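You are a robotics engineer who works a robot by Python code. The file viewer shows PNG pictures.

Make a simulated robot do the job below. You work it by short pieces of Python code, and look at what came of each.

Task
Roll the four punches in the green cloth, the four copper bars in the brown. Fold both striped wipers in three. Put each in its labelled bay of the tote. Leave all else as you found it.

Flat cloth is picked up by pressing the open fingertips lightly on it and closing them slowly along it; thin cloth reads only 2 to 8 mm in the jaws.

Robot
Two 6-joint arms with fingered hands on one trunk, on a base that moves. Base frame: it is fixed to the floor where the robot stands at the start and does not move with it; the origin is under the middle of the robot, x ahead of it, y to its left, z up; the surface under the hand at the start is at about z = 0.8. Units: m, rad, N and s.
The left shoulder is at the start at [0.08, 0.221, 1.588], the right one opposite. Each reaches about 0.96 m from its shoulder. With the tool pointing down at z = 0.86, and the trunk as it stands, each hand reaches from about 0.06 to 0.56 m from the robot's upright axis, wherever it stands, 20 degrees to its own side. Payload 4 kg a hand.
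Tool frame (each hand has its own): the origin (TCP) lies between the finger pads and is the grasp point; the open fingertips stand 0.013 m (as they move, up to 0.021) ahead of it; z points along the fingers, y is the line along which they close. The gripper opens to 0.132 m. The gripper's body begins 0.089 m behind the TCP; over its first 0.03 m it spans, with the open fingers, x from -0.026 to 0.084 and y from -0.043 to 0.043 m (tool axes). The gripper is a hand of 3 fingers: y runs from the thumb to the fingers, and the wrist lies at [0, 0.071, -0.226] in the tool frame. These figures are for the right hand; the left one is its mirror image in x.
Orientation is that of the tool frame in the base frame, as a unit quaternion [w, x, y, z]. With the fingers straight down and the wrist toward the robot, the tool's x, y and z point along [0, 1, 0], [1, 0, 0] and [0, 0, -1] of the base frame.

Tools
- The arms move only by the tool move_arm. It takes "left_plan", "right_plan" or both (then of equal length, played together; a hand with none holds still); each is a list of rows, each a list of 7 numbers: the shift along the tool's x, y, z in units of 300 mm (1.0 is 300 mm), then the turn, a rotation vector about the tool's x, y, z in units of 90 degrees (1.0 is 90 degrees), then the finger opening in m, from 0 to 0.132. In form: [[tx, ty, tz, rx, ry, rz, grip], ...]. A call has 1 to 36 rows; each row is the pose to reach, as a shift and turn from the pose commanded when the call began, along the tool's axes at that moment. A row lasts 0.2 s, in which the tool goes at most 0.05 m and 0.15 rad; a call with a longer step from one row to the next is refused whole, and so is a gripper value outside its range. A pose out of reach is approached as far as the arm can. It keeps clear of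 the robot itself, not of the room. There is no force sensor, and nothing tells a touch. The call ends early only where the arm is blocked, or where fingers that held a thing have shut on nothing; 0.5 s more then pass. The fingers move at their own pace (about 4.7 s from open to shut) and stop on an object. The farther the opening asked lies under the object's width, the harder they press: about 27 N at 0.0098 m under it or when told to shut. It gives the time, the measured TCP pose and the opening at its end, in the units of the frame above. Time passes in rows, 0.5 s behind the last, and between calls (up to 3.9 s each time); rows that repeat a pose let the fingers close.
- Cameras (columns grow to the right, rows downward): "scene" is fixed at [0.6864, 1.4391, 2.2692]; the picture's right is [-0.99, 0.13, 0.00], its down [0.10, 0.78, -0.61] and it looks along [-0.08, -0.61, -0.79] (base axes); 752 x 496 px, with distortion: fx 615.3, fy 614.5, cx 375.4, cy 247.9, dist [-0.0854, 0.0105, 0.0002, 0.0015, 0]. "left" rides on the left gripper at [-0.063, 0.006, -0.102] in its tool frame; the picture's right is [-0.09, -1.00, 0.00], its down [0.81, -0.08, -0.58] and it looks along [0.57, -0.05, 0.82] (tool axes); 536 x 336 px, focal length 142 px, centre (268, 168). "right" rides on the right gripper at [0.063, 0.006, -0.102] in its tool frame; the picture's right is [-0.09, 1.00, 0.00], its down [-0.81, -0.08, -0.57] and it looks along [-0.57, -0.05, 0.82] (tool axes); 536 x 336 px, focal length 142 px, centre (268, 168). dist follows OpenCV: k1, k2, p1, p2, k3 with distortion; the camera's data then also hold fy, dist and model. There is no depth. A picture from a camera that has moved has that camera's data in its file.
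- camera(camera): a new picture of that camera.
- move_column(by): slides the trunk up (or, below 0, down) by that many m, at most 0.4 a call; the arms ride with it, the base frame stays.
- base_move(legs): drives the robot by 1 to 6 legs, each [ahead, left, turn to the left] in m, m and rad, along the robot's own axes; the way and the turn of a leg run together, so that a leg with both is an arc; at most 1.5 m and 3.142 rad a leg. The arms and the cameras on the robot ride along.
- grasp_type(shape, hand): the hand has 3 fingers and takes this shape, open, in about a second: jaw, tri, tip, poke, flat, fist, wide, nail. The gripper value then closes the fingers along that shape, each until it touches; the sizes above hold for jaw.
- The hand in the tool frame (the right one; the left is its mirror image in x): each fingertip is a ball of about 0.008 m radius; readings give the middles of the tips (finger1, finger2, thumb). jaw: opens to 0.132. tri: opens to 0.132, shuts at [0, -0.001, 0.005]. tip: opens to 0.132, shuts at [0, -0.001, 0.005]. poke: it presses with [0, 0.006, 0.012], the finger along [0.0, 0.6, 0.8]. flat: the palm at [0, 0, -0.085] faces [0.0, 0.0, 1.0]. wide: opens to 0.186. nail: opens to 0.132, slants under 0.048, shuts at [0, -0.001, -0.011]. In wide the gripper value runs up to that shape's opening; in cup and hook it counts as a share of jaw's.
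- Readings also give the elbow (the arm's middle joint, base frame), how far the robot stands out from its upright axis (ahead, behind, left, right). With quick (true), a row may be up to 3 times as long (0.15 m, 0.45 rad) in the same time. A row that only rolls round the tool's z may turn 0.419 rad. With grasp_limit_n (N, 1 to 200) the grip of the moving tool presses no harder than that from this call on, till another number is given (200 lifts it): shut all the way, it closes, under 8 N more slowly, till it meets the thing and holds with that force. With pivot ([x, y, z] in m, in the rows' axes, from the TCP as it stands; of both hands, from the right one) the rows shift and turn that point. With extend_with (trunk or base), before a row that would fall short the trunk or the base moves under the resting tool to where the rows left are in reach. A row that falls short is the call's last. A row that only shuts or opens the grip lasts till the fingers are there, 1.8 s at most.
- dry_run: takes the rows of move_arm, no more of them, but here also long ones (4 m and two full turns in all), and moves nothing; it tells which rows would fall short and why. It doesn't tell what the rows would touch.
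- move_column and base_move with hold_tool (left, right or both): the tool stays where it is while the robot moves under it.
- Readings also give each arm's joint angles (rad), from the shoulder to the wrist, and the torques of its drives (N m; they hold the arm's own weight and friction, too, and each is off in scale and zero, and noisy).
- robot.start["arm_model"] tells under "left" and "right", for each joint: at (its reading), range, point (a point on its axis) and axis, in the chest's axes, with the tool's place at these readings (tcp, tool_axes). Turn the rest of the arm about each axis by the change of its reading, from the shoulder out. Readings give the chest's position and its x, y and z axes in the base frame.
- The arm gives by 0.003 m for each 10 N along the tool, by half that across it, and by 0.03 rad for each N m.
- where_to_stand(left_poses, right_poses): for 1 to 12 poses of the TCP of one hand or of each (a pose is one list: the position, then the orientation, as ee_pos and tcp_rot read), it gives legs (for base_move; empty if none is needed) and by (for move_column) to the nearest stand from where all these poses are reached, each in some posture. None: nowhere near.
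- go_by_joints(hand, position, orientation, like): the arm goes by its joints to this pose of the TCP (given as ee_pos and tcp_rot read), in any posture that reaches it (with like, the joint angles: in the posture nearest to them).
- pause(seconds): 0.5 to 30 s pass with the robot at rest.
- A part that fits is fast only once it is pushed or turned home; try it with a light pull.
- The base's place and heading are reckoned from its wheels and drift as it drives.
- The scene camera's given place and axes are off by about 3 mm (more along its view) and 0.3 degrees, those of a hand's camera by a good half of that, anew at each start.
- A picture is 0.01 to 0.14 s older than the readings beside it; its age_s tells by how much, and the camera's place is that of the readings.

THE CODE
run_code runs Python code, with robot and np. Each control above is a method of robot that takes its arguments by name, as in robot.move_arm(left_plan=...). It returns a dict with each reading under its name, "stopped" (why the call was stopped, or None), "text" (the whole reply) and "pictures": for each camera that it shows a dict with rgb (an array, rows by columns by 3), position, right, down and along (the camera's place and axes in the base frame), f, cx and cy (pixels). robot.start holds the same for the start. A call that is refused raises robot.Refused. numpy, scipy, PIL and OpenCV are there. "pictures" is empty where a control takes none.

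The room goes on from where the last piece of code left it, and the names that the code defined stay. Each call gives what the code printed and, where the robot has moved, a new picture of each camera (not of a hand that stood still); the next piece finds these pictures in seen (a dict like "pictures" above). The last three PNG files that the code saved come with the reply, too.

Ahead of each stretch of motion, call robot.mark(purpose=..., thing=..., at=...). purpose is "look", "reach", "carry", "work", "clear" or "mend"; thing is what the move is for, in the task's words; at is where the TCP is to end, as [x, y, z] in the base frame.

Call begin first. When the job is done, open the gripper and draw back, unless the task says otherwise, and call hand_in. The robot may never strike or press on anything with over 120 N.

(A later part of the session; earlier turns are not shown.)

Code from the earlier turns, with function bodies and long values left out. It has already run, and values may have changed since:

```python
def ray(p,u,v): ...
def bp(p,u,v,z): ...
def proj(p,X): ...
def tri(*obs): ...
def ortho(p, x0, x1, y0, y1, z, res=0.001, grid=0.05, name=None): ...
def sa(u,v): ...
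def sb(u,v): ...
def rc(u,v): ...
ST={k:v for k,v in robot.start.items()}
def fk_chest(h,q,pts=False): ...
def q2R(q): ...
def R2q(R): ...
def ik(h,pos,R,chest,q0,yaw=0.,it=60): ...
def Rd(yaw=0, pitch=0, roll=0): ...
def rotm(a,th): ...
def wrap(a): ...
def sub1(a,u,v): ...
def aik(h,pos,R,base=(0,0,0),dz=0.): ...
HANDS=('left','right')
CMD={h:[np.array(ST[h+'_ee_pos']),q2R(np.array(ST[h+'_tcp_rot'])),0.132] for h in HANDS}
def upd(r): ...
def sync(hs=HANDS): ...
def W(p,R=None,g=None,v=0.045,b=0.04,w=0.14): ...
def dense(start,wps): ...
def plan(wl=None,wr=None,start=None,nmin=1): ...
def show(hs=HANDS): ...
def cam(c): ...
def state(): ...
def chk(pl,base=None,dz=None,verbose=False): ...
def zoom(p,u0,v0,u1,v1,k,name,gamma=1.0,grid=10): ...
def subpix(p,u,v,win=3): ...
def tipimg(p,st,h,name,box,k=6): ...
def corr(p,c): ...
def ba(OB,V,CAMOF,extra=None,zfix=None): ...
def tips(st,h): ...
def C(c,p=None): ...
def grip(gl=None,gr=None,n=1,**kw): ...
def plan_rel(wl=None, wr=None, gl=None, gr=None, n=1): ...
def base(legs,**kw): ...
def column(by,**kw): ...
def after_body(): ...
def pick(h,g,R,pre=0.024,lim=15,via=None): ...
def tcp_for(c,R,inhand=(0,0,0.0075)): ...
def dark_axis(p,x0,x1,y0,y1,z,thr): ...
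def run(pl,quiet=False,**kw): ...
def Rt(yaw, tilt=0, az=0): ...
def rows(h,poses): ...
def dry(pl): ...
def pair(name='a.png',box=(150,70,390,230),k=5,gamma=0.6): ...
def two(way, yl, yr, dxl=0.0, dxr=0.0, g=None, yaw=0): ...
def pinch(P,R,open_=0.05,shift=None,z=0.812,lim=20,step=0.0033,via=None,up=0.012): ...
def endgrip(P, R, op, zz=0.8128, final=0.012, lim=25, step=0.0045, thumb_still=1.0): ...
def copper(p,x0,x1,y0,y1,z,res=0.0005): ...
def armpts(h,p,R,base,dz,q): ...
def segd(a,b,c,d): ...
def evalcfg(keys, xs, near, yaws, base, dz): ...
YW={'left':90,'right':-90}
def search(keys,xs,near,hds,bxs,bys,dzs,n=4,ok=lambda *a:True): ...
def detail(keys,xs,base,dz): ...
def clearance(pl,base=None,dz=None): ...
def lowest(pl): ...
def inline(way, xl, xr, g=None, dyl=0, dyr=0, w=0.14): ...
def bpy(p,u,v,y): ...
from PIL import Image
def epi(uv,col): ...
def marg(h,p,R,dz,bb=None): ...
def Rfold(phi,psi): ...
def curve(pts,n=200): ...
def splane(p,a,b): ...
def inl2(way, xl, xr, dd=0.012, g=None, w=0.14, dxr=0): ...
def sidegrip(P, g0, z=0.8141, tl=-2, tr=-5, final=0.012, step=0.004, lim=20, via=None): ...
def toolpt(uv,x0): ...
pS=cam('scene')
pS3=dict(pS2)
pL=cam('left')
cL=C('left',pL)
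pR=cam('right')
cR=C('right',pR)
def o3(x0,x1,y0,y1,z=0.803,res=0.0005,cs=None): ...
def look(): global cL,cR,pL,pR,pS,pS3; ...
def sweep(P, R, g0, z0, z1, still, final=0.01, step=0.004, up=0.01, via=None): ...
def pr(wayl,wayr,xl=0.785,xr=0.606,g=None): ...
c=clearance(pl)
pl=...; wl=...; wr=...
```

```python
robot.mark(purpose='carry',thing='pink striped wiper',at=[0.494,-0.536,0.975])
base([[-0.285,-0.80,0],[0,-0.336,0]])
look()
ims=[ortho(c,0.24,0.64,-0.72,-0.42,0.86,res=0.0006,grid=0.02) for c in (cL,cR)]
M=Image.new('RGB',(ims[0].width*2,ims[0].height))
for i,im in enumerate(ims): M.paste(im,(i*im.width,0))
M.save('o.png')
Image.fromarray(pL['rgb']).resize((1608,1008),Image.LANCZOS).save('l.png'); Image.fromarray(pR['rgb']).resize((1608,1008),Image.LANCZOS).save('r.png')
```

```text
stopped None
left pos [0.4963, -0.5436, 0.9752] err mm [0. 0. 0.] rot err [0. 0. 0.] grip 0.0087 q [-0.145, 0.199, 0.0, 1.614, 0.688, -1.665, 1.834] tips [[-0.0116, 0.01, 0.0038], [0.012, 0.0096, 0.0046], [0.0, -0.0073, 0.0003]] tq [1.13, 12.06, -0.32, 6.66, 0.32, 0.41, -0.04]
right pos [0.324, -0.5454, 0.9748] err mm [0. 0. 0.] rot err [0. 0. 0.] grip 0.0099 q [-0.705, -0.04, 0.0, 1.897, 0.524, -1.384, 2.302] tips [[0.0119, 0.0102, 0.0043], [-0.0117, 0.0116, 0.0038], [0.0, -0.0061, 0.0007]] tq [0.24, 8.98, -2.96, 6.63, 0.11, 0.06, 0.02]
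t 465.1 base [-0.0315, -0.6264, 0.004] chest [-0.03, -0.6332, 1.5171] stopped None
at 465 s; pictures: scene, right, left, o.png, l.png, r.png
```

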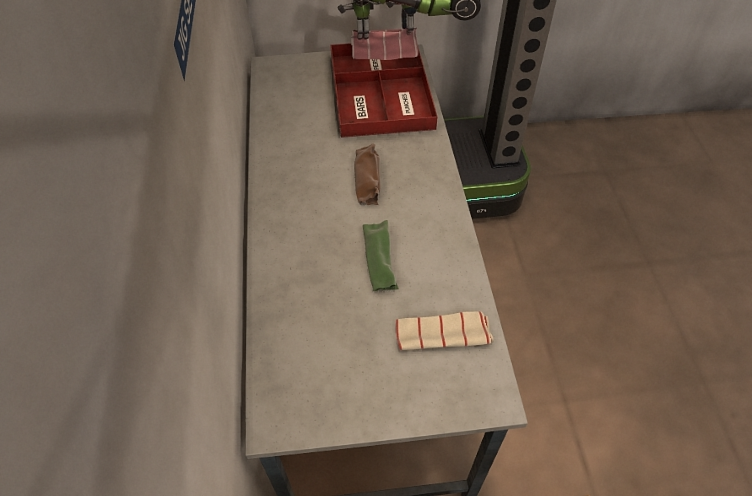

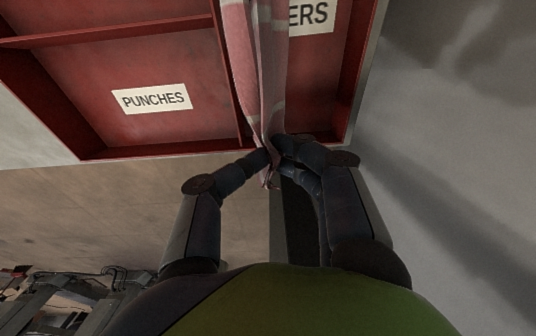

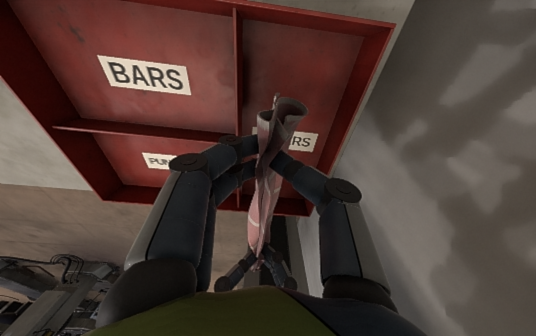

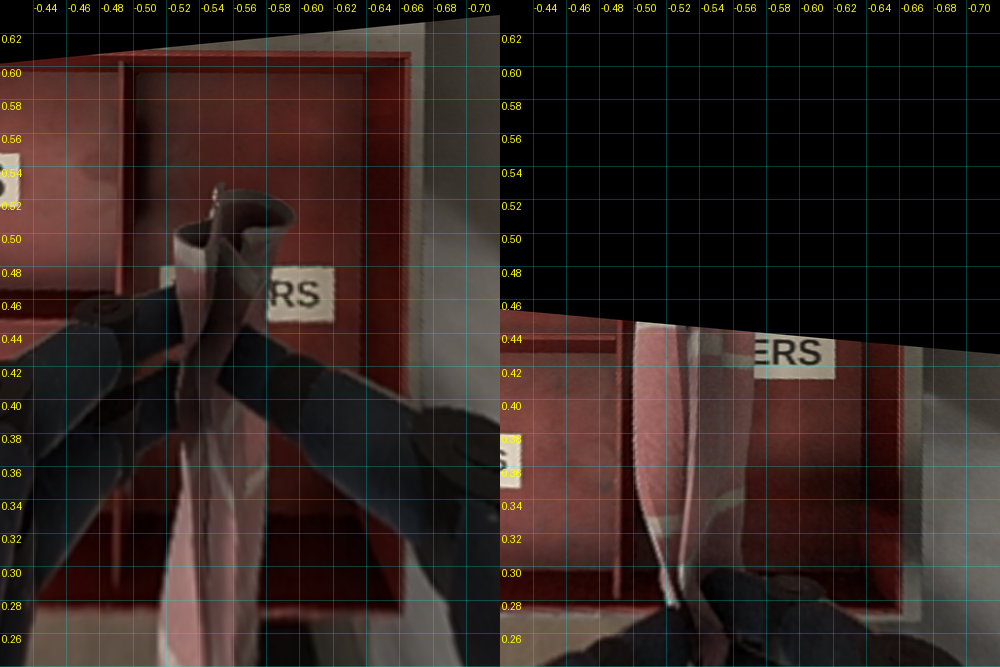

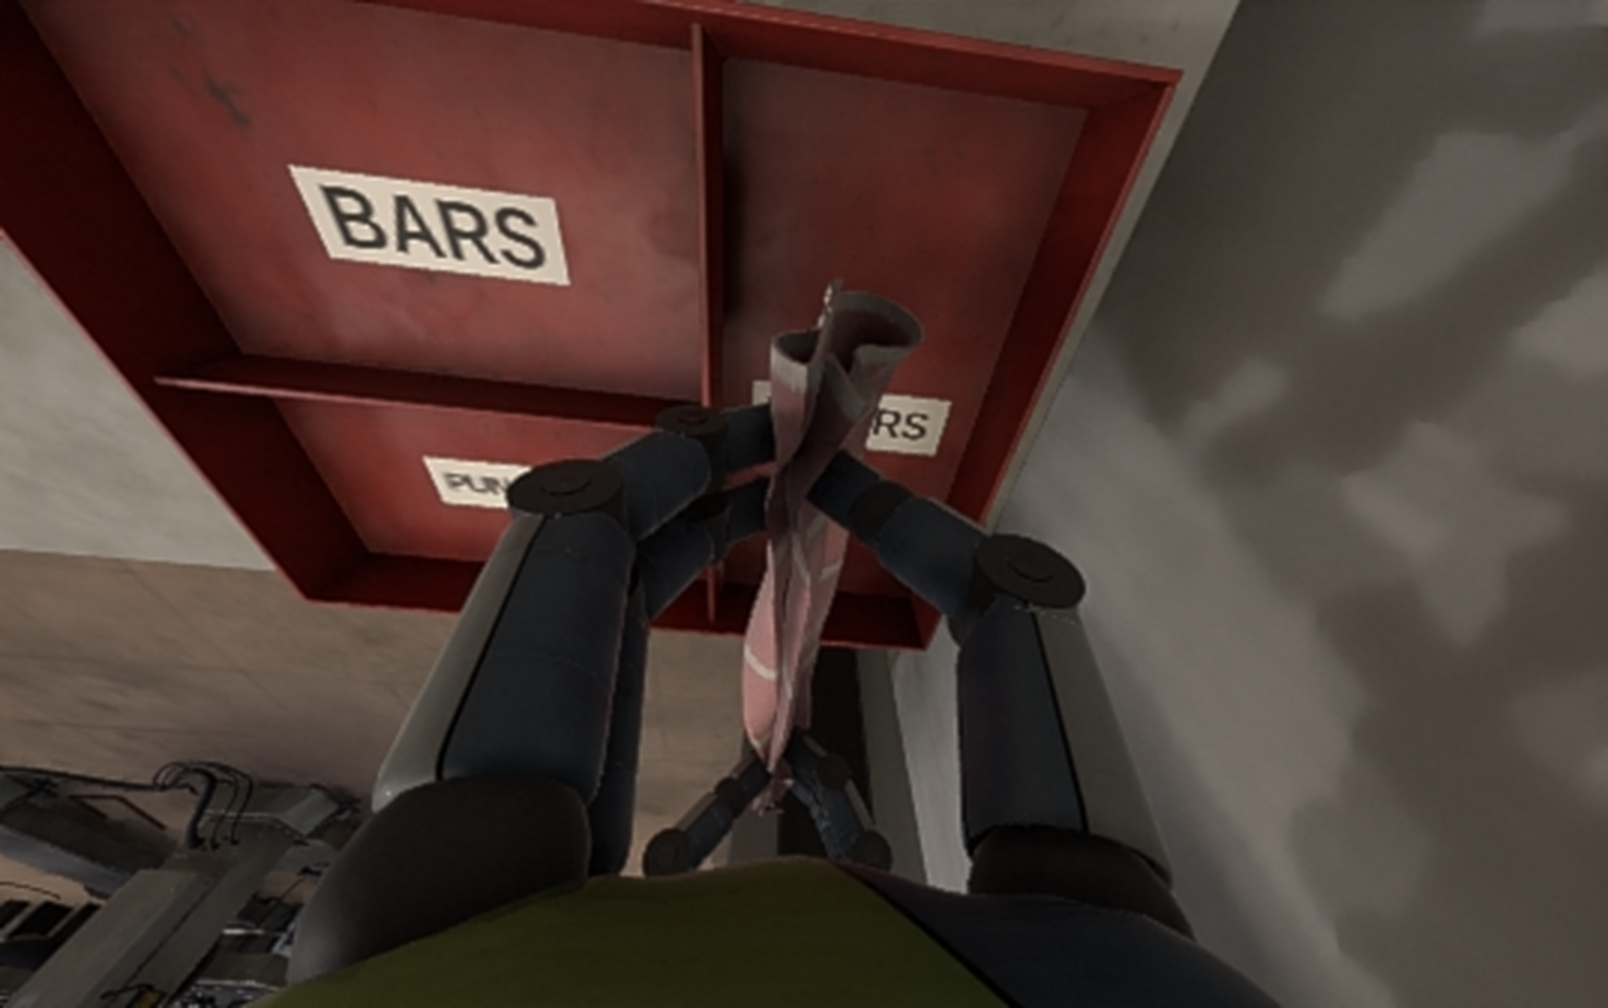

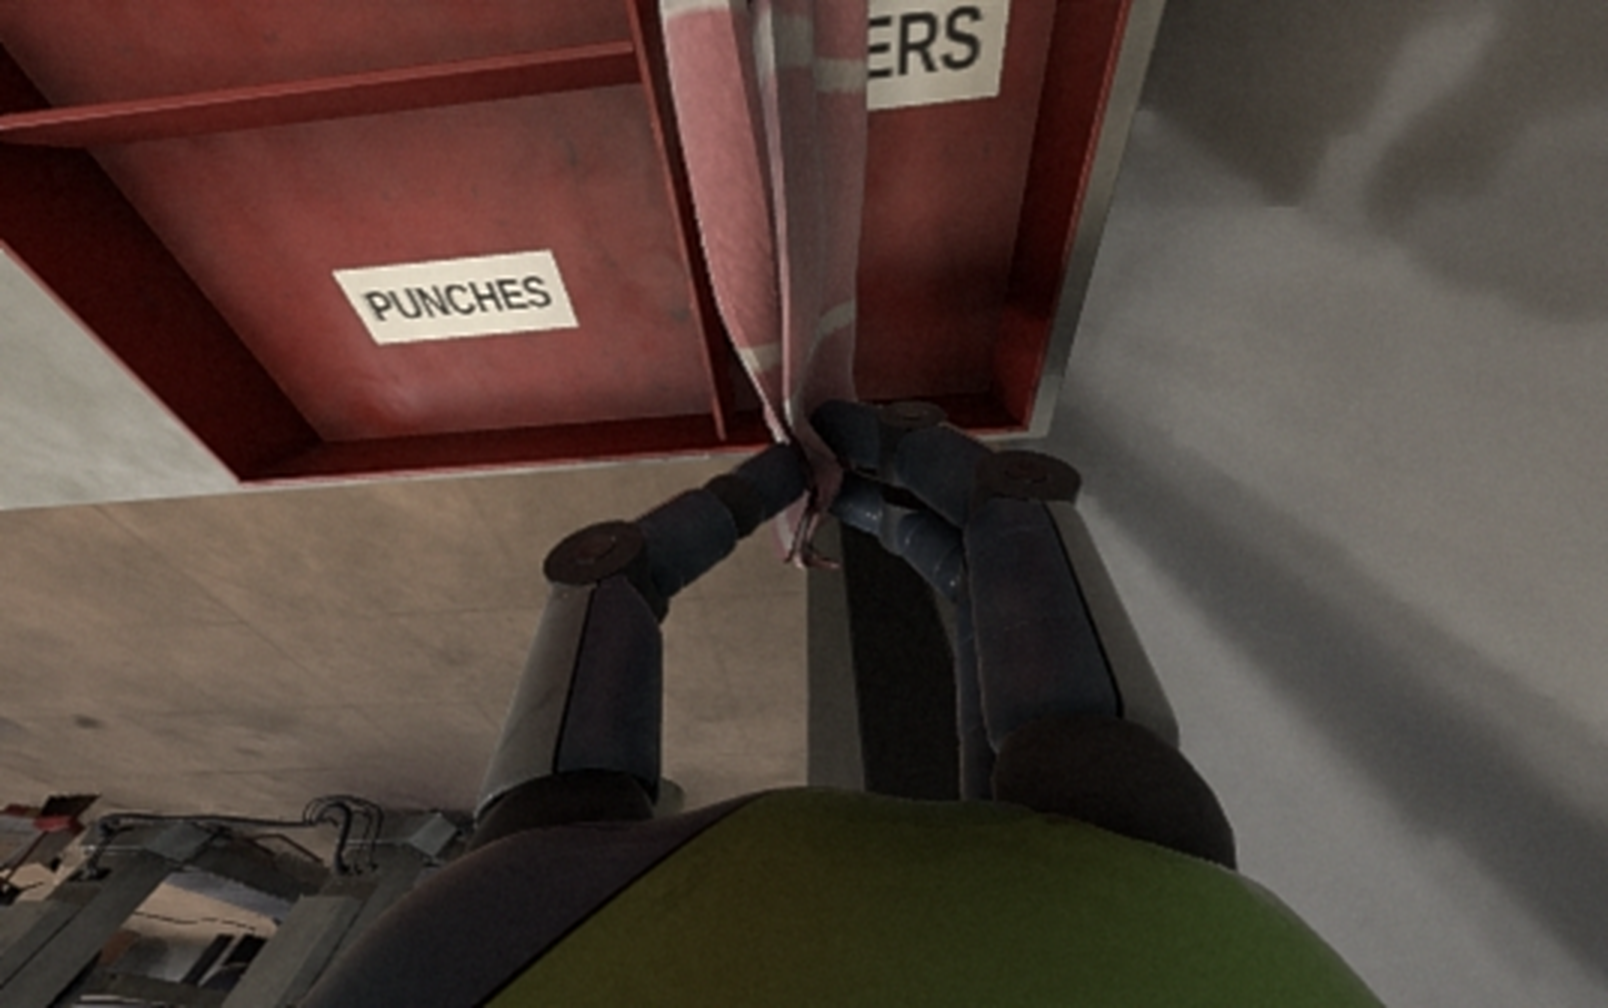

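```python
k=lambda u,v:((u+0.5)/3-0.5,(v+0.5)/3-0.5)
for n,a,b_ in [('near-right top',(925,648),(1029,429)),('div top near',(712,620),(722,437)),('near-left top',(307,601),(240,482)),('near-left bottom',(369,551),(325,440)),('label corner',(443,502),(380,344)),('label corner2',(423,457),(333,270)),('wip label',(936,456),(998,96))]:
    X,e=tri((cL,*k(*a)),(cR,*k(*b_))); print(n,X.round(4),e)
for n,a,z in [('far-right top outer',(1181,71),0.86),('far-right top inner',(1174,84),0.86),('far-right bottom',(1087,109),0.803),('div top far',(697,26),0.85),('div bottom far',(724,58),0.803),('long div top left',(157,381),0.85),('long div bottom left',(243,353),0.803)]:
    print(n,bp(cL,*k(*a),z).round(4))
for n,a,z in [('near-right bottom',(990,394),0.803),('long div bottom R',(640,83),0.803),('long div top R',(632,47),0.85)]:
    print(n,bp(cR,*k(*a),z).round(4))
zoom(pS,330,0,450,90,10,'s.png',gamma=0.8)
```

```text
near-right top [ 0.272  -0.6621  0.8583] [0.0005, 0.0005]
div top near [ 0.278  -0.4875  0.8504] [0.0003, 0.0003]
near-left top [ 0.2776 -0.1877  0.8597] [0.0002, 0.0002]
near-left bottom [ 0.2769 -0.1861  0.8023] [0.0002, 0.0002]
label corner [ 0.337  -0.27    0.8016] [0.0008, 0.0008]
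label corner2 [ 0.3787 -0.2725  0.8033] [0.0006, 0.0006]
wip label [ 0.4189 -0.6411  0.8048] [0.0016, 0.0016]
far-right top outer [ 0.6089 -0.6654  0.86  ]
far-right top inner [ 0.6054 -0.6649  0.86  ]
far-right bottom [ 0.6062 -0.6631  0.803 ]
div top far [ 0.6052 -0.4907  0.85  ]
div bottom far [ 0.6065 -0.4928  0.803 ]
long div top left [ 0.443 -0.191  0.85 ]
long div bottom left [ 0.4445 -0.1882  0.803 ]
near-right bottom [ 0.2711 -0.66    0.803 ]
long div bottom R [ 0.4383 -0.4733  0.803 ]
long div top R [ 0.4395 -0.4861  0.85  ]
at 465 s; pictures: s.png
```

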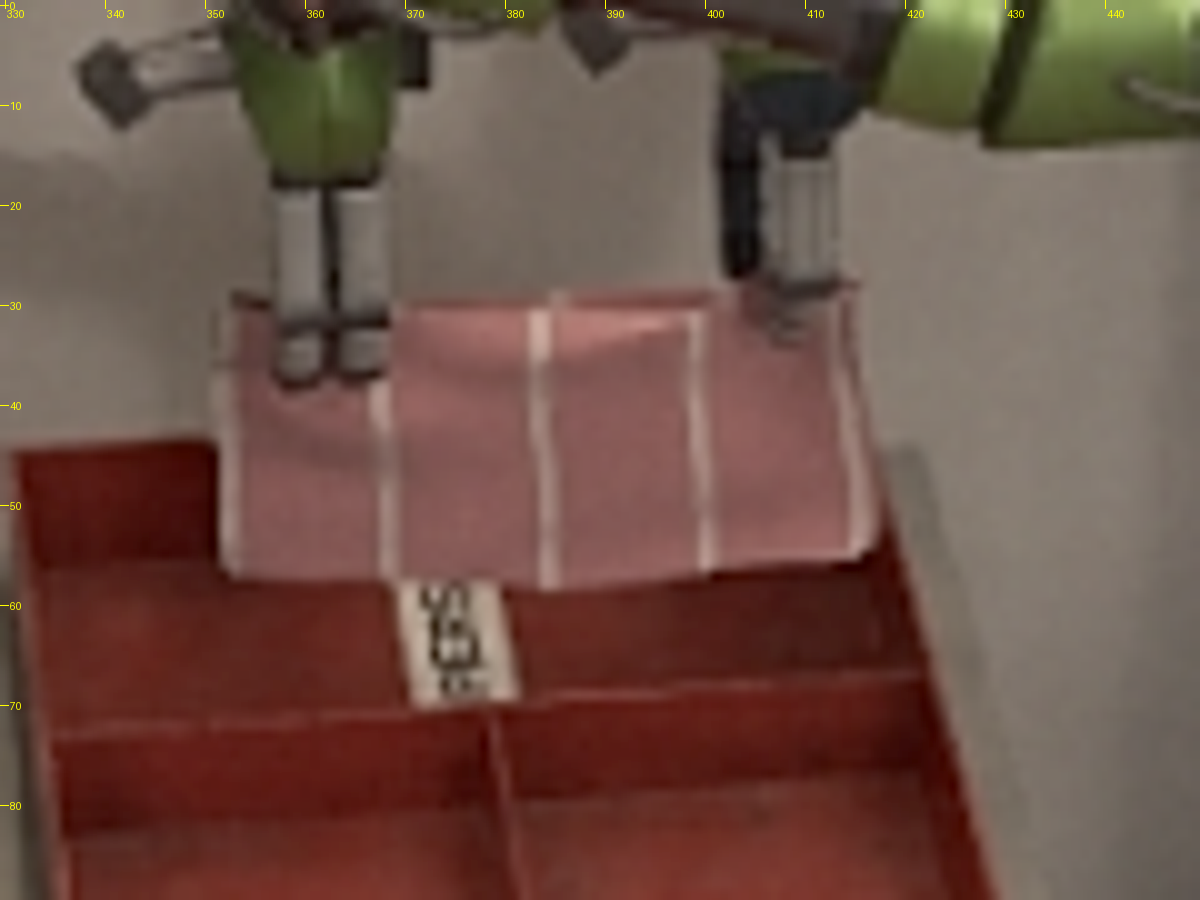

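```python
def handclear(pl,walls):
    # least distance of the hand's outline to thin walls given as (axis, coordinate, top z)
    out=[]
    for h in pl:
        sx=1 if h=='right' else -1; best=(9,)
        for i,(p,R,g) in enumerate(pl[h]):
            P=[]
            for s,xs in ((1,(-0.012,0.012)),(-1,(0.0,))):
                ch=[(0.0085+0.5*g,0.004,0.008),(0.025+0.40*g,-0.010,0.009),(0.040+0.265*g,-0.041+0.05*g,0.011),(0.028+0.05*g,-0.088,0.016)]
                for x in xs:
                    for a,b_ in zip(ch[:-1],ch[1:]):
                        for t in np.linspace(0,1,5): P.append((x,s*(a[0]+t*(b_[0]-a[0])),a[1]+t*(b_[1]-a[1]),a[2]+t*(b_[2]-a[2])+ (0.002 if x else 0)))
            P+= [(0.066*sx,0.006,-0.108,0.02),(0,0,-0.115,0.035)]
            P=np.array(P); X=p+P[:,:3]@R.T
            for ax,c0,zt,lo,hi in walls:
                o=X[:,1-ax]; do=np.maximum(0,np.maximum(lo-o,o-hi))
                d=np.sqrt((X[:,ax]-c0)**2+np.maximum(0,X[:,2]-zt)**2+do**2)-P[:,3]-0.0015
                if d.min()<best[0]: best=(round(float(d.min()),4),i,ax,c0)
        out.append((h,best))
    return out
WALLS=[(1,-0.4895,0.85,0.27,0.61),(1,-0.6635,0.86,0.27,0.61),(1,-0.188,0.86,0.27,0.61),(0,0.274,0.86,-0.665,-0.187),(0,0.608,0.86,-0.665,-0.187),(0,0.441,0.85,-0.49,-0.187)]
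wayl=[(-0.615,0.94,0,0.03),(-0.636,0.906,0,0.018),(-0.60,0.872,3,0.018),(-0.548,0.832,8,0.018),(-0.538,0.8195,9,0.008)]
wayr=[(-0.617,0.94,0,0.03),(-0.640,0.906,0,0.018),(-0.60,0.872,3,0.018),(-0.548,0.833,8,0.018),(-0.538,0.8215,9,0.008)]
wl,wr=pr(wayl,wayr,xl=0.525,xr=0.354)
pl=plan(wl,wr); chk(pl); c=clearance(pl); print(handclear(pl,WALLS)); assert min(c)>0.025 and dry(pl)
robot.mark(purpose='carry',thing='pink striped wiper',at=[0.525,-0.538,0.82])
run(pl); look()
ims=[ortho(c,0.26,0.62,-0.68,-0.46,0.807,res=0.0005,grid=0.02) for c in (cL,cR)]
M=Image.new('RGB',(ims[0].width*2,ims[0].height))
for i,im in enumerate(ims): M.paste(im,(i*im.width,0))
M.save('o.png'); pair('a.png',box=(160,50,420,250),k=4,gamma=0.6)
```

```text
left N 14 min margin 0.39 at 0 max joint step 0.10 end q [-0.21  0.35  0.    0.95  0.56 -1.24  1.61]
right N 14 min margin 0.60 at 2 max joint step 0.08 end q [-0.58 -0.    0.    1.36  0.85 -0.99  1.81]
arm-arm clearance min 0.037 at 13
[('left', (0.0056, 13, 1, -0.4895)), ('right', (0.0085, 13, 1, -0.4895))]
dry 14 ['every row is in reach']
rows 14
left pos [0.5245, -0.5359, 0.8202] err mm [-0.5  2.1  0.7] rot err [-0.2  0.1 -0.1] grip 0.0084 q [-0.199, 0.351, 0.0, 0.963, 0.565, -1.253, 1.6] tips [[-0.0116, 0.01, 0.0038], [0.012, 0.0096, 0.0046], [0.0, -0.0073, 0.0003]] tq [0.21, 14.69, -0.58, 5.09, 0.17, 0.1, 0.12]
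right pos [0.3544, -0.5356, 0.8228] err mm [0.4 2.4 1.3] rot err [-0.1 -0.2 -0.1] grip 0.0096 q [-0.595, 0.009, 0.0, 1.356, 0.84, -0.983, 1.822] tips [[0.0115, 0.0093, 0.0039], [-0.0115, 0.0101, 0.0043], [0.0, -0.0061, 0.0007]] tq [0.88, 7.18, -2.95, 4.14, -0.06, -0.07, -0.15]
t 472.8 base [-0.0316, -0.6263, 0.004] chest [-0.0302, -0.6274, 1.5172] stopped None
at 473 s; pictures: scene, right, left, o.png, a.png
```

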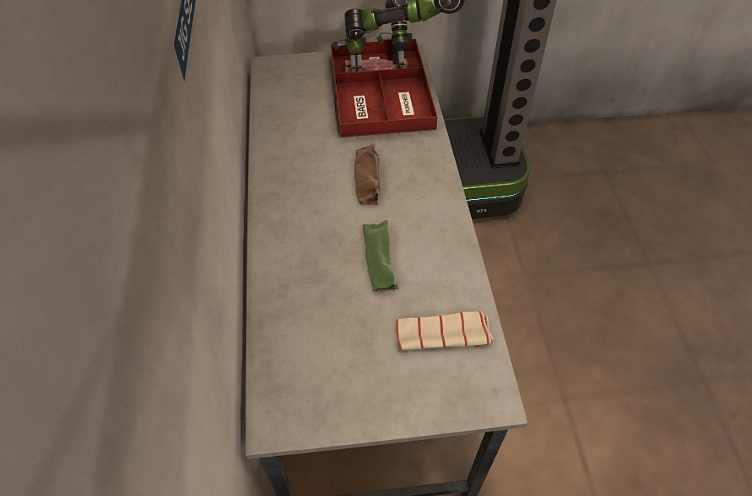

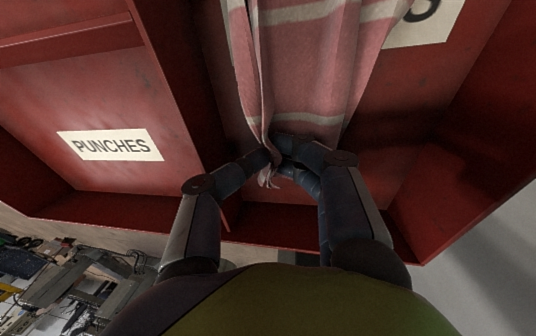

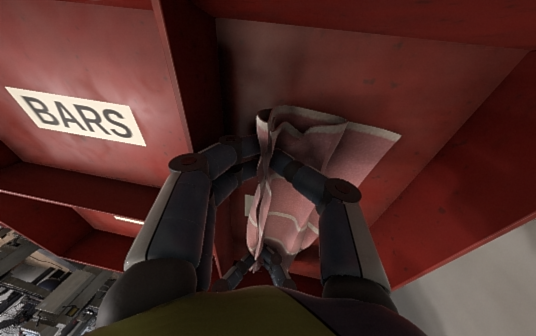

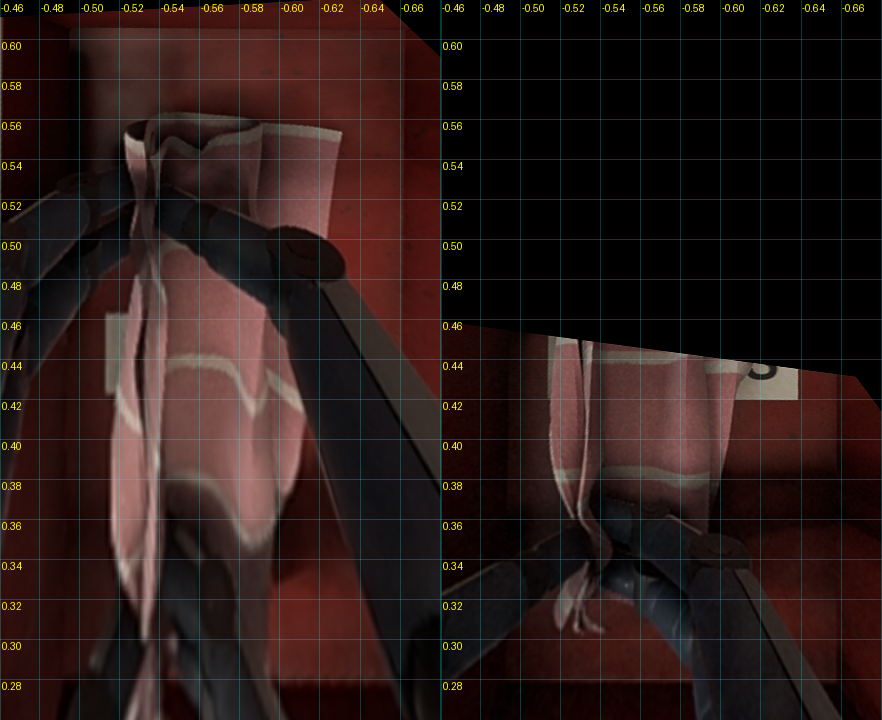

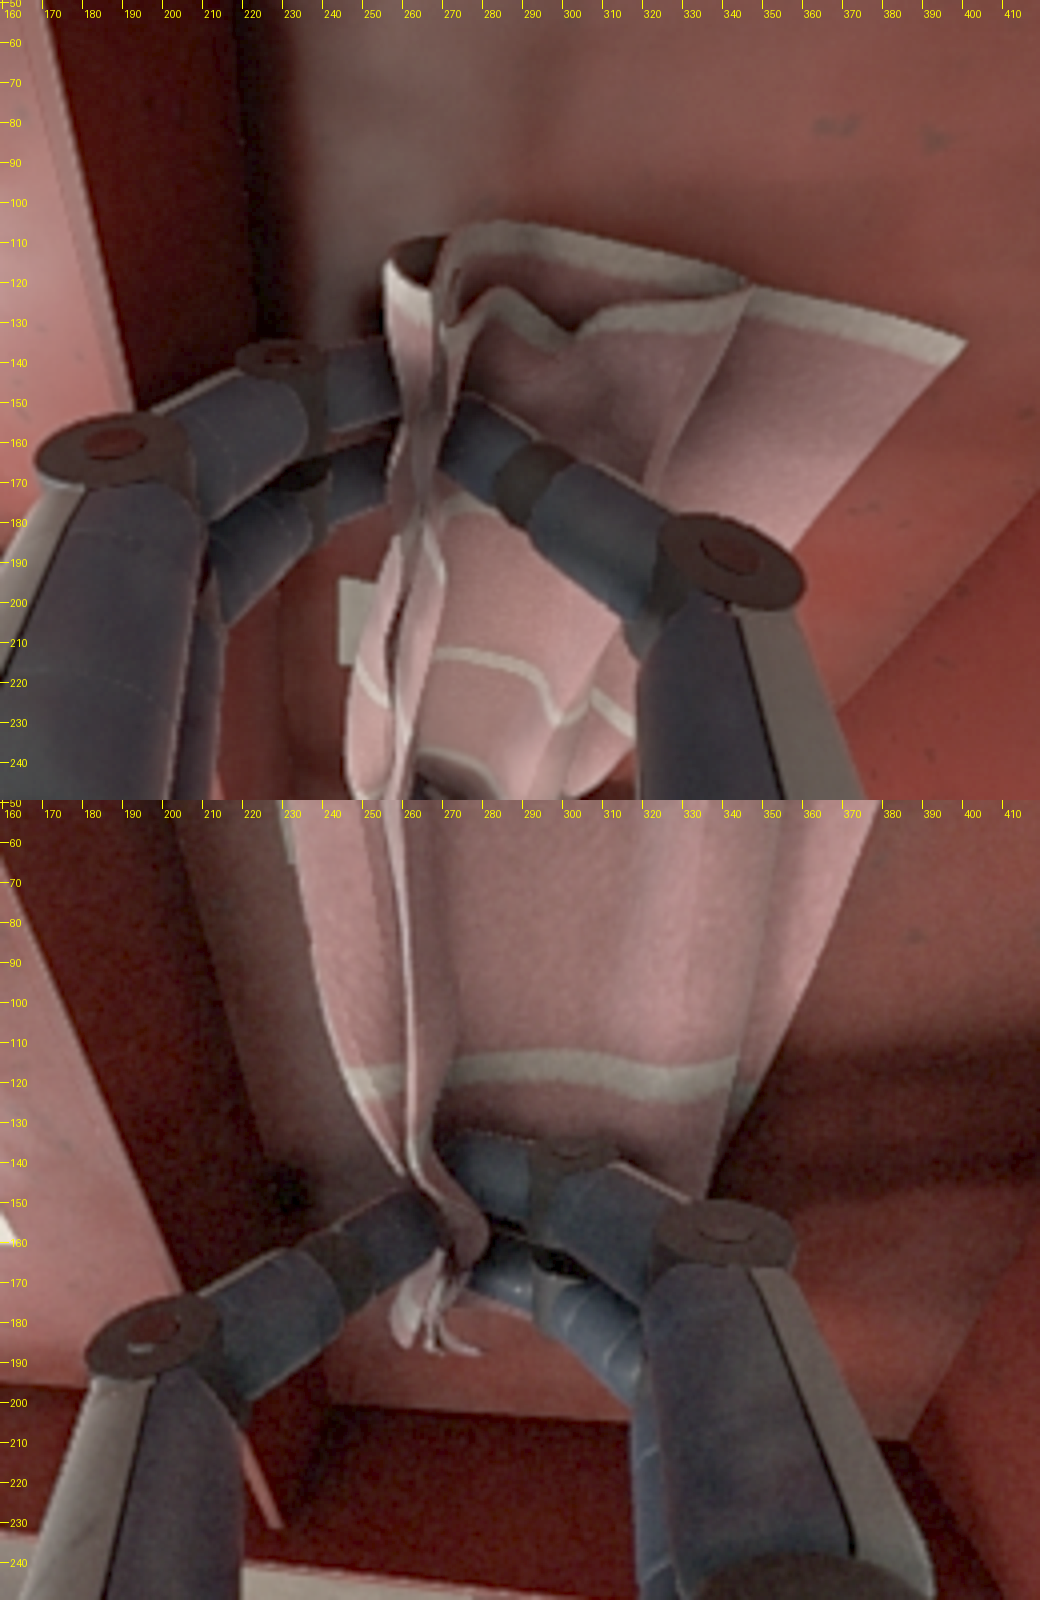

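```python
def unsweep(g1,dy,dz,t0,t1,n=10,g0=0.004):
    pl={}
    for h in HANDS:
        p=CMD[h][0].copy(); pl[h]=[]
        for k in range(1,n+1):
            f=k/n; pl[h].append([p+np.array([0,dy[h]*f,dz[h]*f]),Rt(YW[h],t0+(t1-t0)*f,90),g0+(g1[h]-g0)*f])
    return pl
pl=unsweep({'left':0.042,'right':0.044},{'left':-0.020,'right':-0.021},{'left':0.001,'right':0.0008},9,4)
st={h:pl[h][-1] for h in HANDS}
up=plan([W(st['left'][0]+[0,0,0.015],None,None,v=0.01,b=0.006),W([0.525,-0.565,0.92],Rt(90,0),0.05,v=0.03)],[W(st['right'][0]+[0,0,0.015],None,None,v=0.01,b=0.006),W([0.354,-0.565,0.92],Rt(-90,0),0.05,v=0.03)],start=st)
for h in HANDS: pl[h]+=[list(st[h])]+up[h]
print(handclear(pl,WALLS)); c=clearance(pl); assert min(c)>0.025 and dry(pl)
robot.mark(purpose='clear',thing='pink striped wiper',at=[0.525,-0.565,0.92])
run(pl); look()
ims=[ortho(c,0.26,0.62,-0.68,-0.46,0.808,res=0.0005,grid=0.02) for c in (cL,cR)]
M=Image.new('RGB',(ims[0].width*2,ims[0].height))
for i,im in enumerate(ims): M.paste(im,(i*im.width,0))
M.save('o.png'); pair('a.png',box=(170,0,390,230),k=4,gamma=0.6)
```

```text
[('left', (0.0049, 0, 1, -0.4895)), ('right', (0.0079, 0, 1, -0.4895))]
arm-arm clearance min 0.037 at 16
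dry 17 ['every row is in reach']
rows 17
left pos [0.5245, -0.5622, 0.9201] err mm [-0.5  2.8  0.1] rot err [ 0.2 -0.1  0.1] grip 0.0498 q [-0.183, 0.279, 0.0, 1.346, 0.682, -1.494, 1.742] tips [[-0.0124, 0.0317, 0.0052], [0.0119, 0.0326, 0.0057], [0.0003, -0.0334, 0.0043]] tq [0.05, 13.9, -0.28, 5.98, 0.38, 0.02, 0.11]
right pos [0.3533, -0.5629, 0.9202] err mm [-0.7  2.1  0.2] rot err [-0.2 -0.1 -0.2] grip 0.0495 q [-0.614, -0.028, 0.0, 1.726, 0.571, -1.293, 2.145] tips [[0.0118, 0.0326, 0.0054], [-0.0114, 0.033, 0.0049], [-0.0006, -0.0346, 0.0043]] tq [1.21, 9.19, -2.95, 6.68, -0.12, 0.13, -0.13]
t 481.3 base [-0.0316, -0.6262, 0.004] chest [-0.0298, -0.627, 1.5171] stopped None
at 481 s; pictures: scene, right, left, o.png, a.png
```

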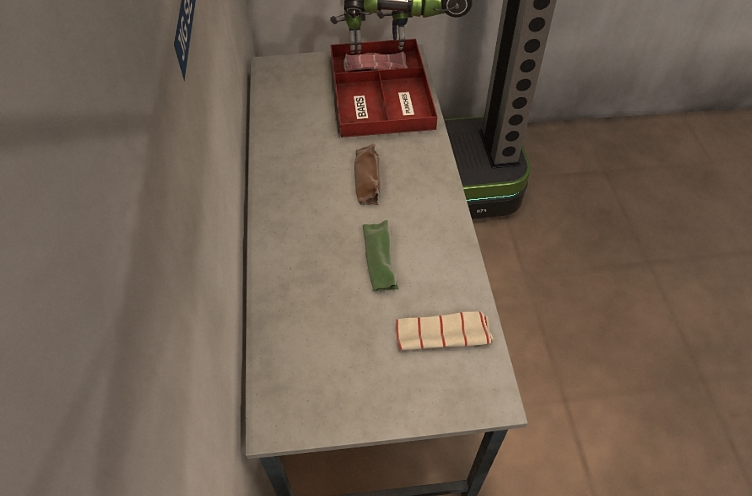

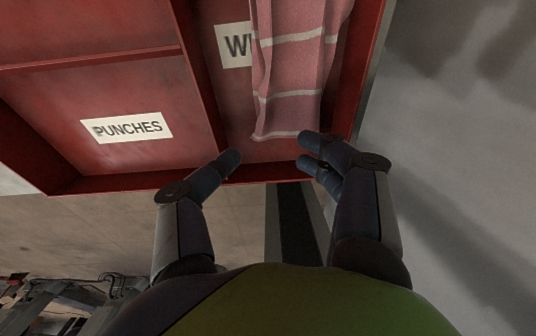

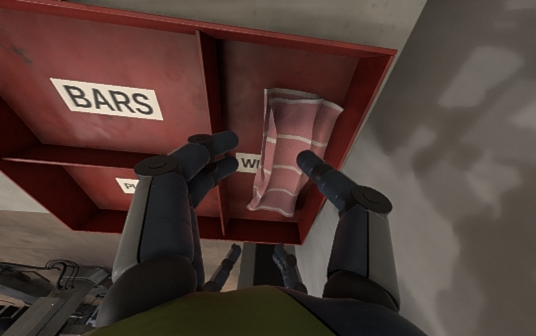

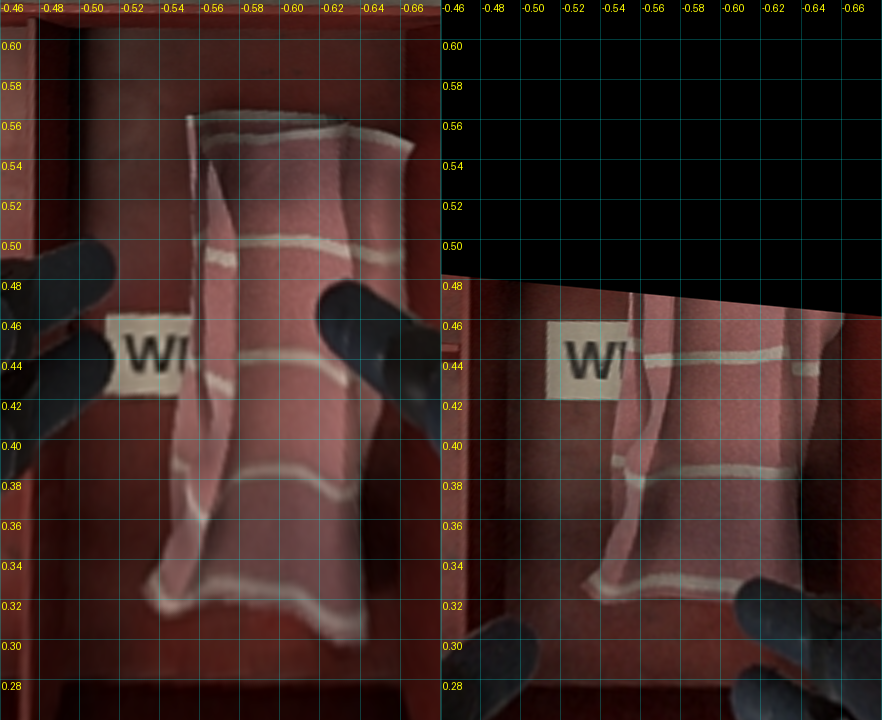

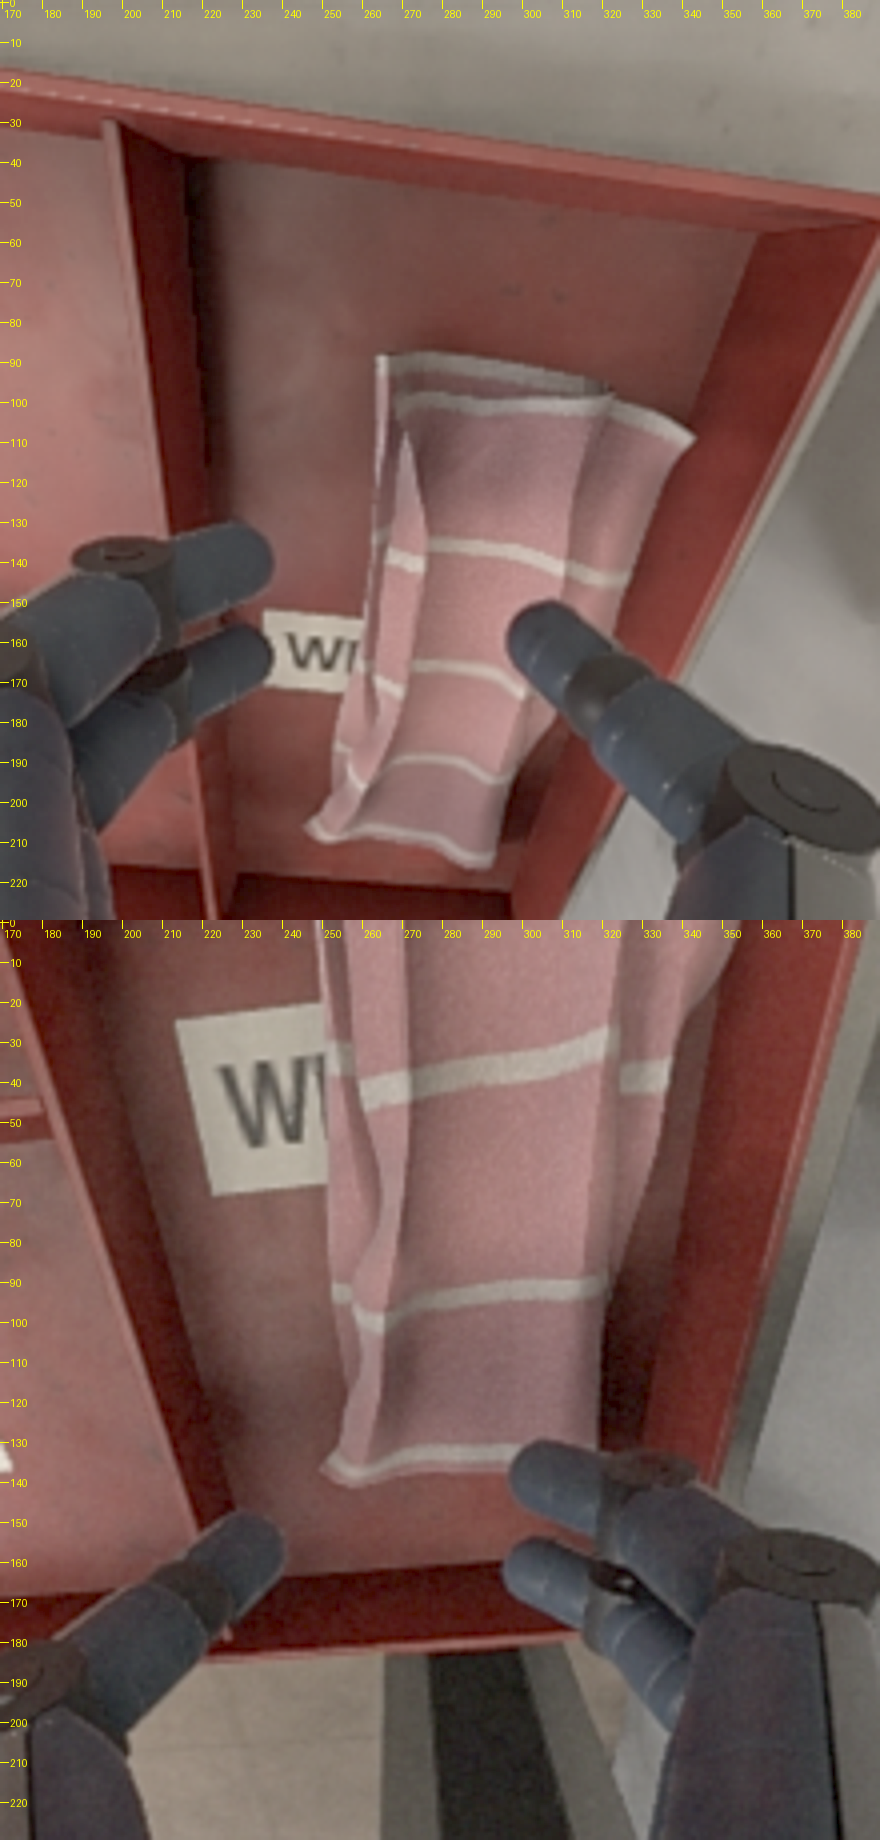

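```python
S={'left':dict(x=0.513,yi=-0.606,yo0=-0.572,yo1=-0.538,t0=6.0,t1=-0.8,z0=0.8195,z1=0.8172),
   'right':dict(x=0.348,yi=-0.592,yo0=-0.557,yo1=-0.535,t0=2.8,t1=-2.5,z0=0.8195,z1=0.8175)}
def pose(h,f):
    s=S[h]; yo=s['yo0']+(s['yo1']-s['yo0'])*f; g=(yo-s['yi'])-0.017
    return [np.array([s['x'],(yo+s['yi'])/2-0.002,s['z0']+(s['z1']-s['z0'])*f]),Rt(YW[h],s['t0']+(s['t1']-s['t0'])*f,90),g]
w={h:[W(pose(h,0)[0]+[0,0,0.024],pose(h,0)[1],pose(h,0)[2],v=0.012,b=0.008),W(pose(h,0)[0],None,None,v=0.007)] for h in HANDS}
pl=plan(w['left'],w['right'])
for h in HANDS: pl[h]+=[pose(h,0)]+[pose(h,k/9) for k in range(1,10)]+[pose(h,1)]
st={h:pl[h][-1] for h in HANDS}
up=plan([W(st['left'][0]+[0,0,0.015],None,None,v=0.01,b=0.006),W([0.52,-0.56,0.92],Rt(90,0),0.05,v=0.03)],[W(st['right'][0]+[0,0,0.015],None,None,v=0.01,b=0.006),W([0.348,-0.56,0.92],Rt(-90,0),0.05,v=0.03)],start=st)
for h in HANDS: pl[h]+=up[h]
hc=handclear(pl,WALLS); print(hc); c=clearance(pl); assert min(c)>0.025 and min(x[1][0] for x in hc)>0.003 and dry(pl)
robot.mark(purpose='work',thing='pink striped wiper',at=[0.513,-0.574,0.817])
run(pl); look()
def o2(x0,x1,y0,y1,z,res=0.0005): o3(x0,x1,y0,y1,z,res,cs=(cL,cR))
o2(0.26,0.62,-0.68,-0.46,0.808); pair('a.png',box=(170,0,390,230),k=4,gamma=0.6)
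```

```text
[('left', (0.0115, 10, 1, -0.6635)), ('right', (0.0116, 20, 1, -0.4895))]
arm-arm clearance min 0.029 at 10
dry 28 ['every row is in reach']
rows 28
left pos [0.5199, -0.557, 0.9201] err mm [-0.1  3.   0.1] rot err [0.1 0.1 0.1] grip 0.051 q [-0.173, 0.264, 0.0, 1.365, 0.686, -1.506, 1.738] tips [[-0.0122, 0.0331, 0.0052], [0.0119, 0.0326, 0.0057], [0.0003, -0.0334, 0.0043]] tq [-0.13, 13.53, -0.4, 6.4, 0.32, 0.02, 0.16]
right pos [0.348, -0.5575, 0.9201] err mm [0.  2.5 0.1] rot err [-0.2  0.1 -0.1] grip 0.0489 q [-0.634, -0.03, 0.0, 1.728, 0.565, -1.286, 2.162] tips [[0.0118, 0.0326, 0.0054], [-0.012, 0.0318, 0.0051], [-0.0006, -0.0346, 0.0043]] tq [1.03, 8.75, -2.79, 7.1, -0.12, 0.25, -0.12]
t 487.5 base [-0.0316, -0.6262, 0.004] chest [-0.0297, -0.627, 1.5171] stopped None
at 487 s; pictures: scene, right, left, o.png, a.png
```

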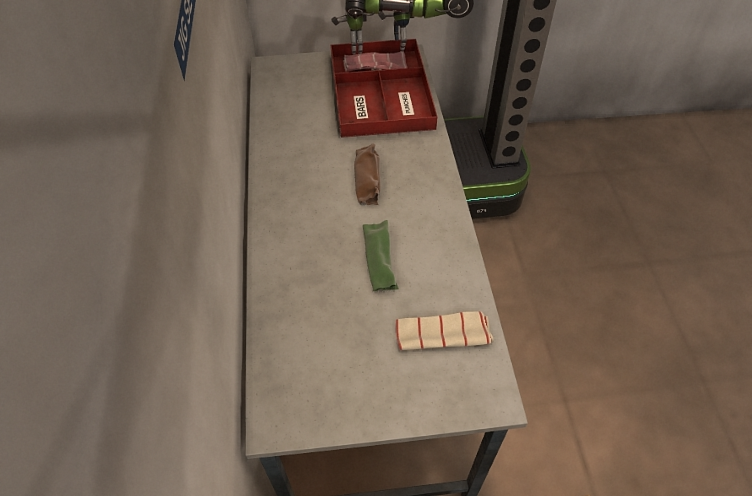

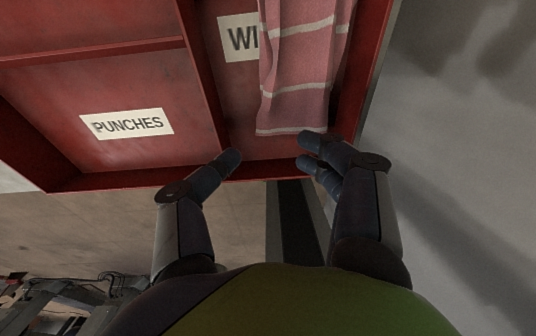

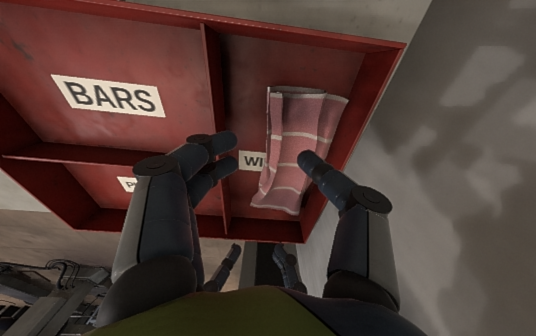

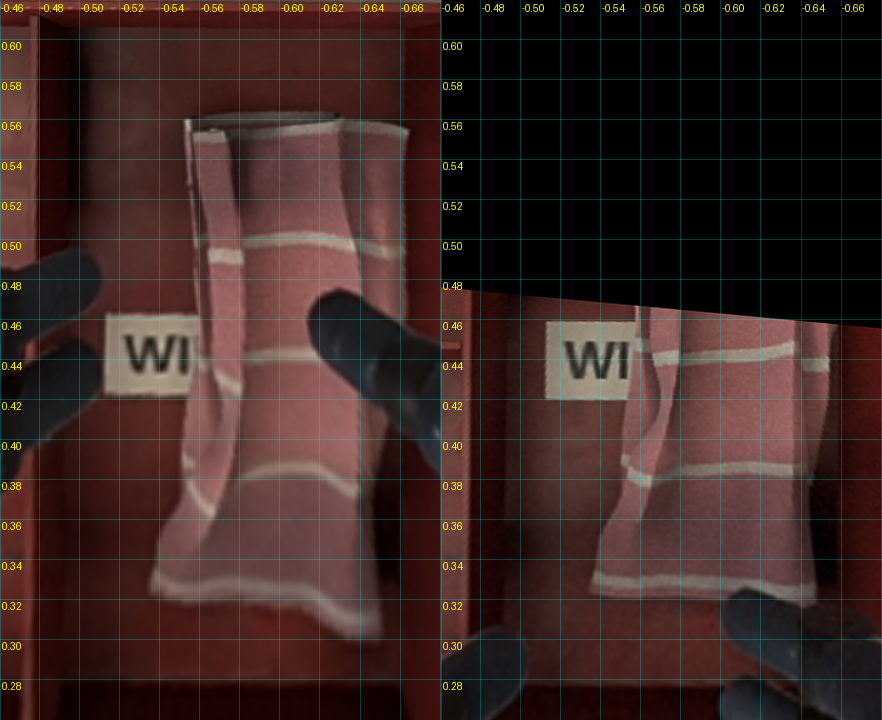

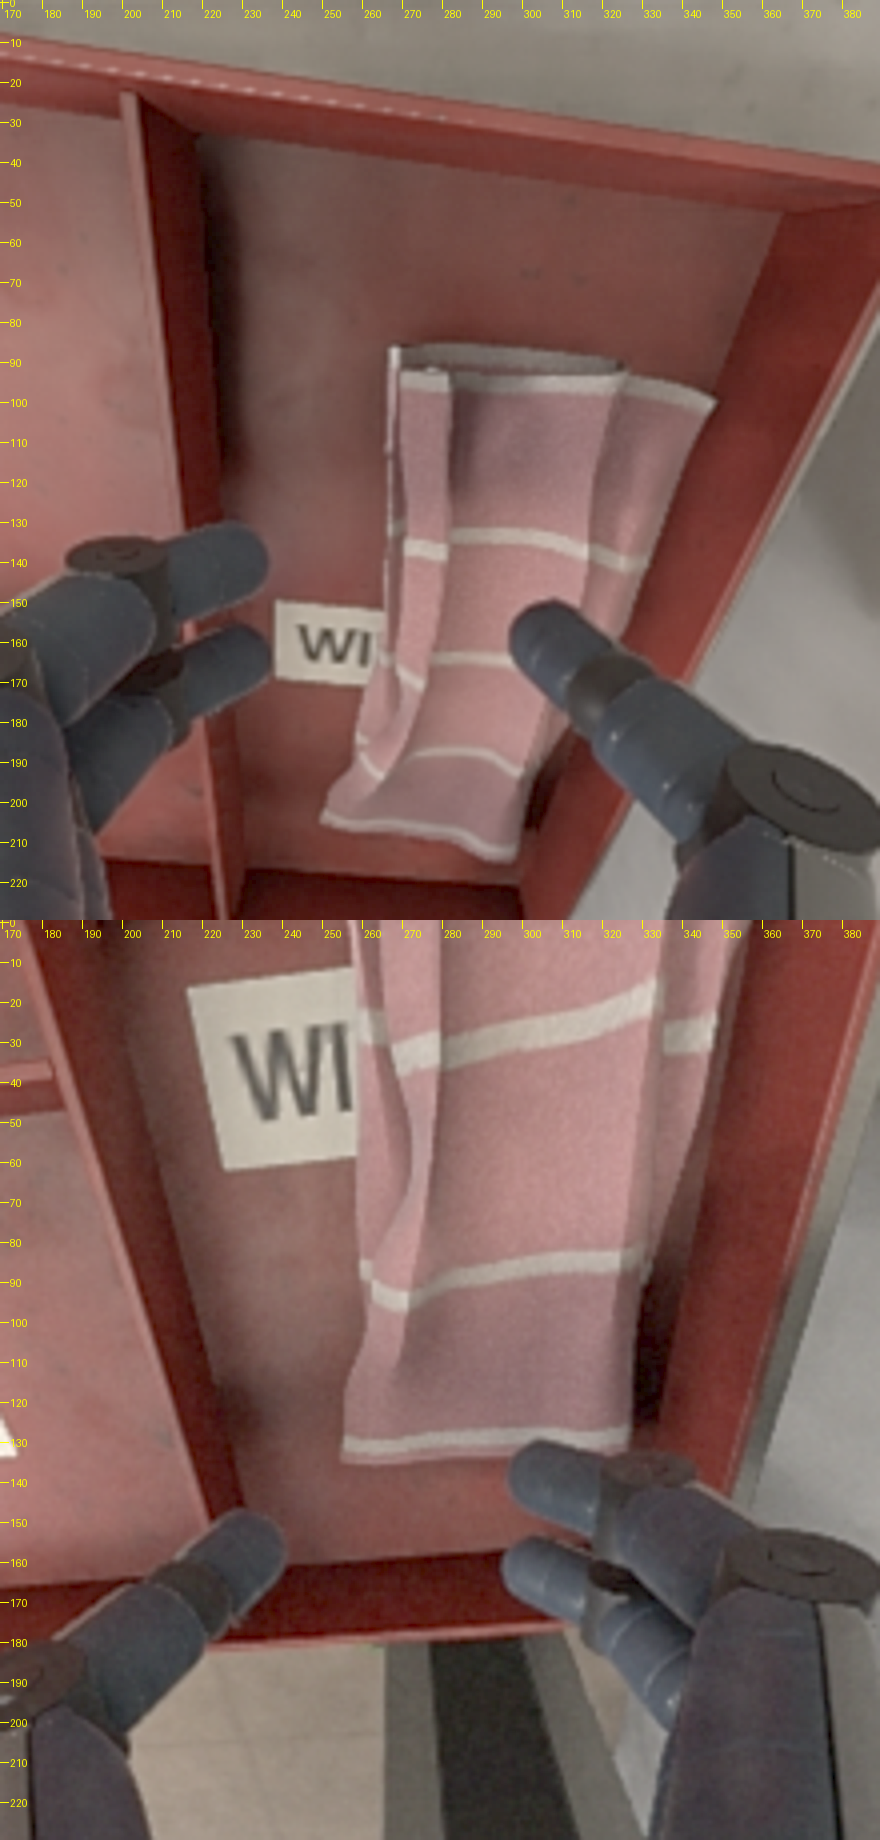

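```python
cLp,cRp=cL,cR
robot.mark(purpose='reach',thing='cream striped wiper',at=[0.51,0.62,0.92])
base([[0.0,1.18,-0.004]])
look(); o3(0.24,0.58,0.54,0.74,z=0.808)
pair('a.png',box=(150,0,390,230),k=4,gamma=0.8)
```

```text
stopped None
left pos [0.5096, 0.6273, 0.9198] err mm [0. 0. 0.] rot err [0. 0. 0.] grip 0.051 q [-0.173, 0.265, 0.0, 1.363, 0.686, -1.504, 1.738] tips [[-0.0122, 0.0331, 0.0052], [0.0119, 0.0326, 0.0057], [0.0003, -0.0334, 0.0043]] tq [-0.01, 13.42, -1.06, 6.48, 0.41, 0.08, 0.14]
right pos [0.3375, 0.6264, 0.9199] err mm [0. 0. 0.] rot err [0. 0. 0.] grip 0.0489 q [-0.634, -0.03, 0.0, 1.728, 0.564, -1.286, 2.162] tips [[0.0118, 0.0326, 0.0054], [-0.0121, 0.033, 0.0053], [-0.0006, -0.0346, 0.0043]] tq [1.34, 8.37, -2.9, 7.02, -0.1, 0.2, -0.14]
t 493.6 base [-0.0426, 0.5582, 0.009] chest [-0.04, 0.5565, 1.5171] stopped None
at 494 s; pictures: scene, right, left, o.png, a.png
```

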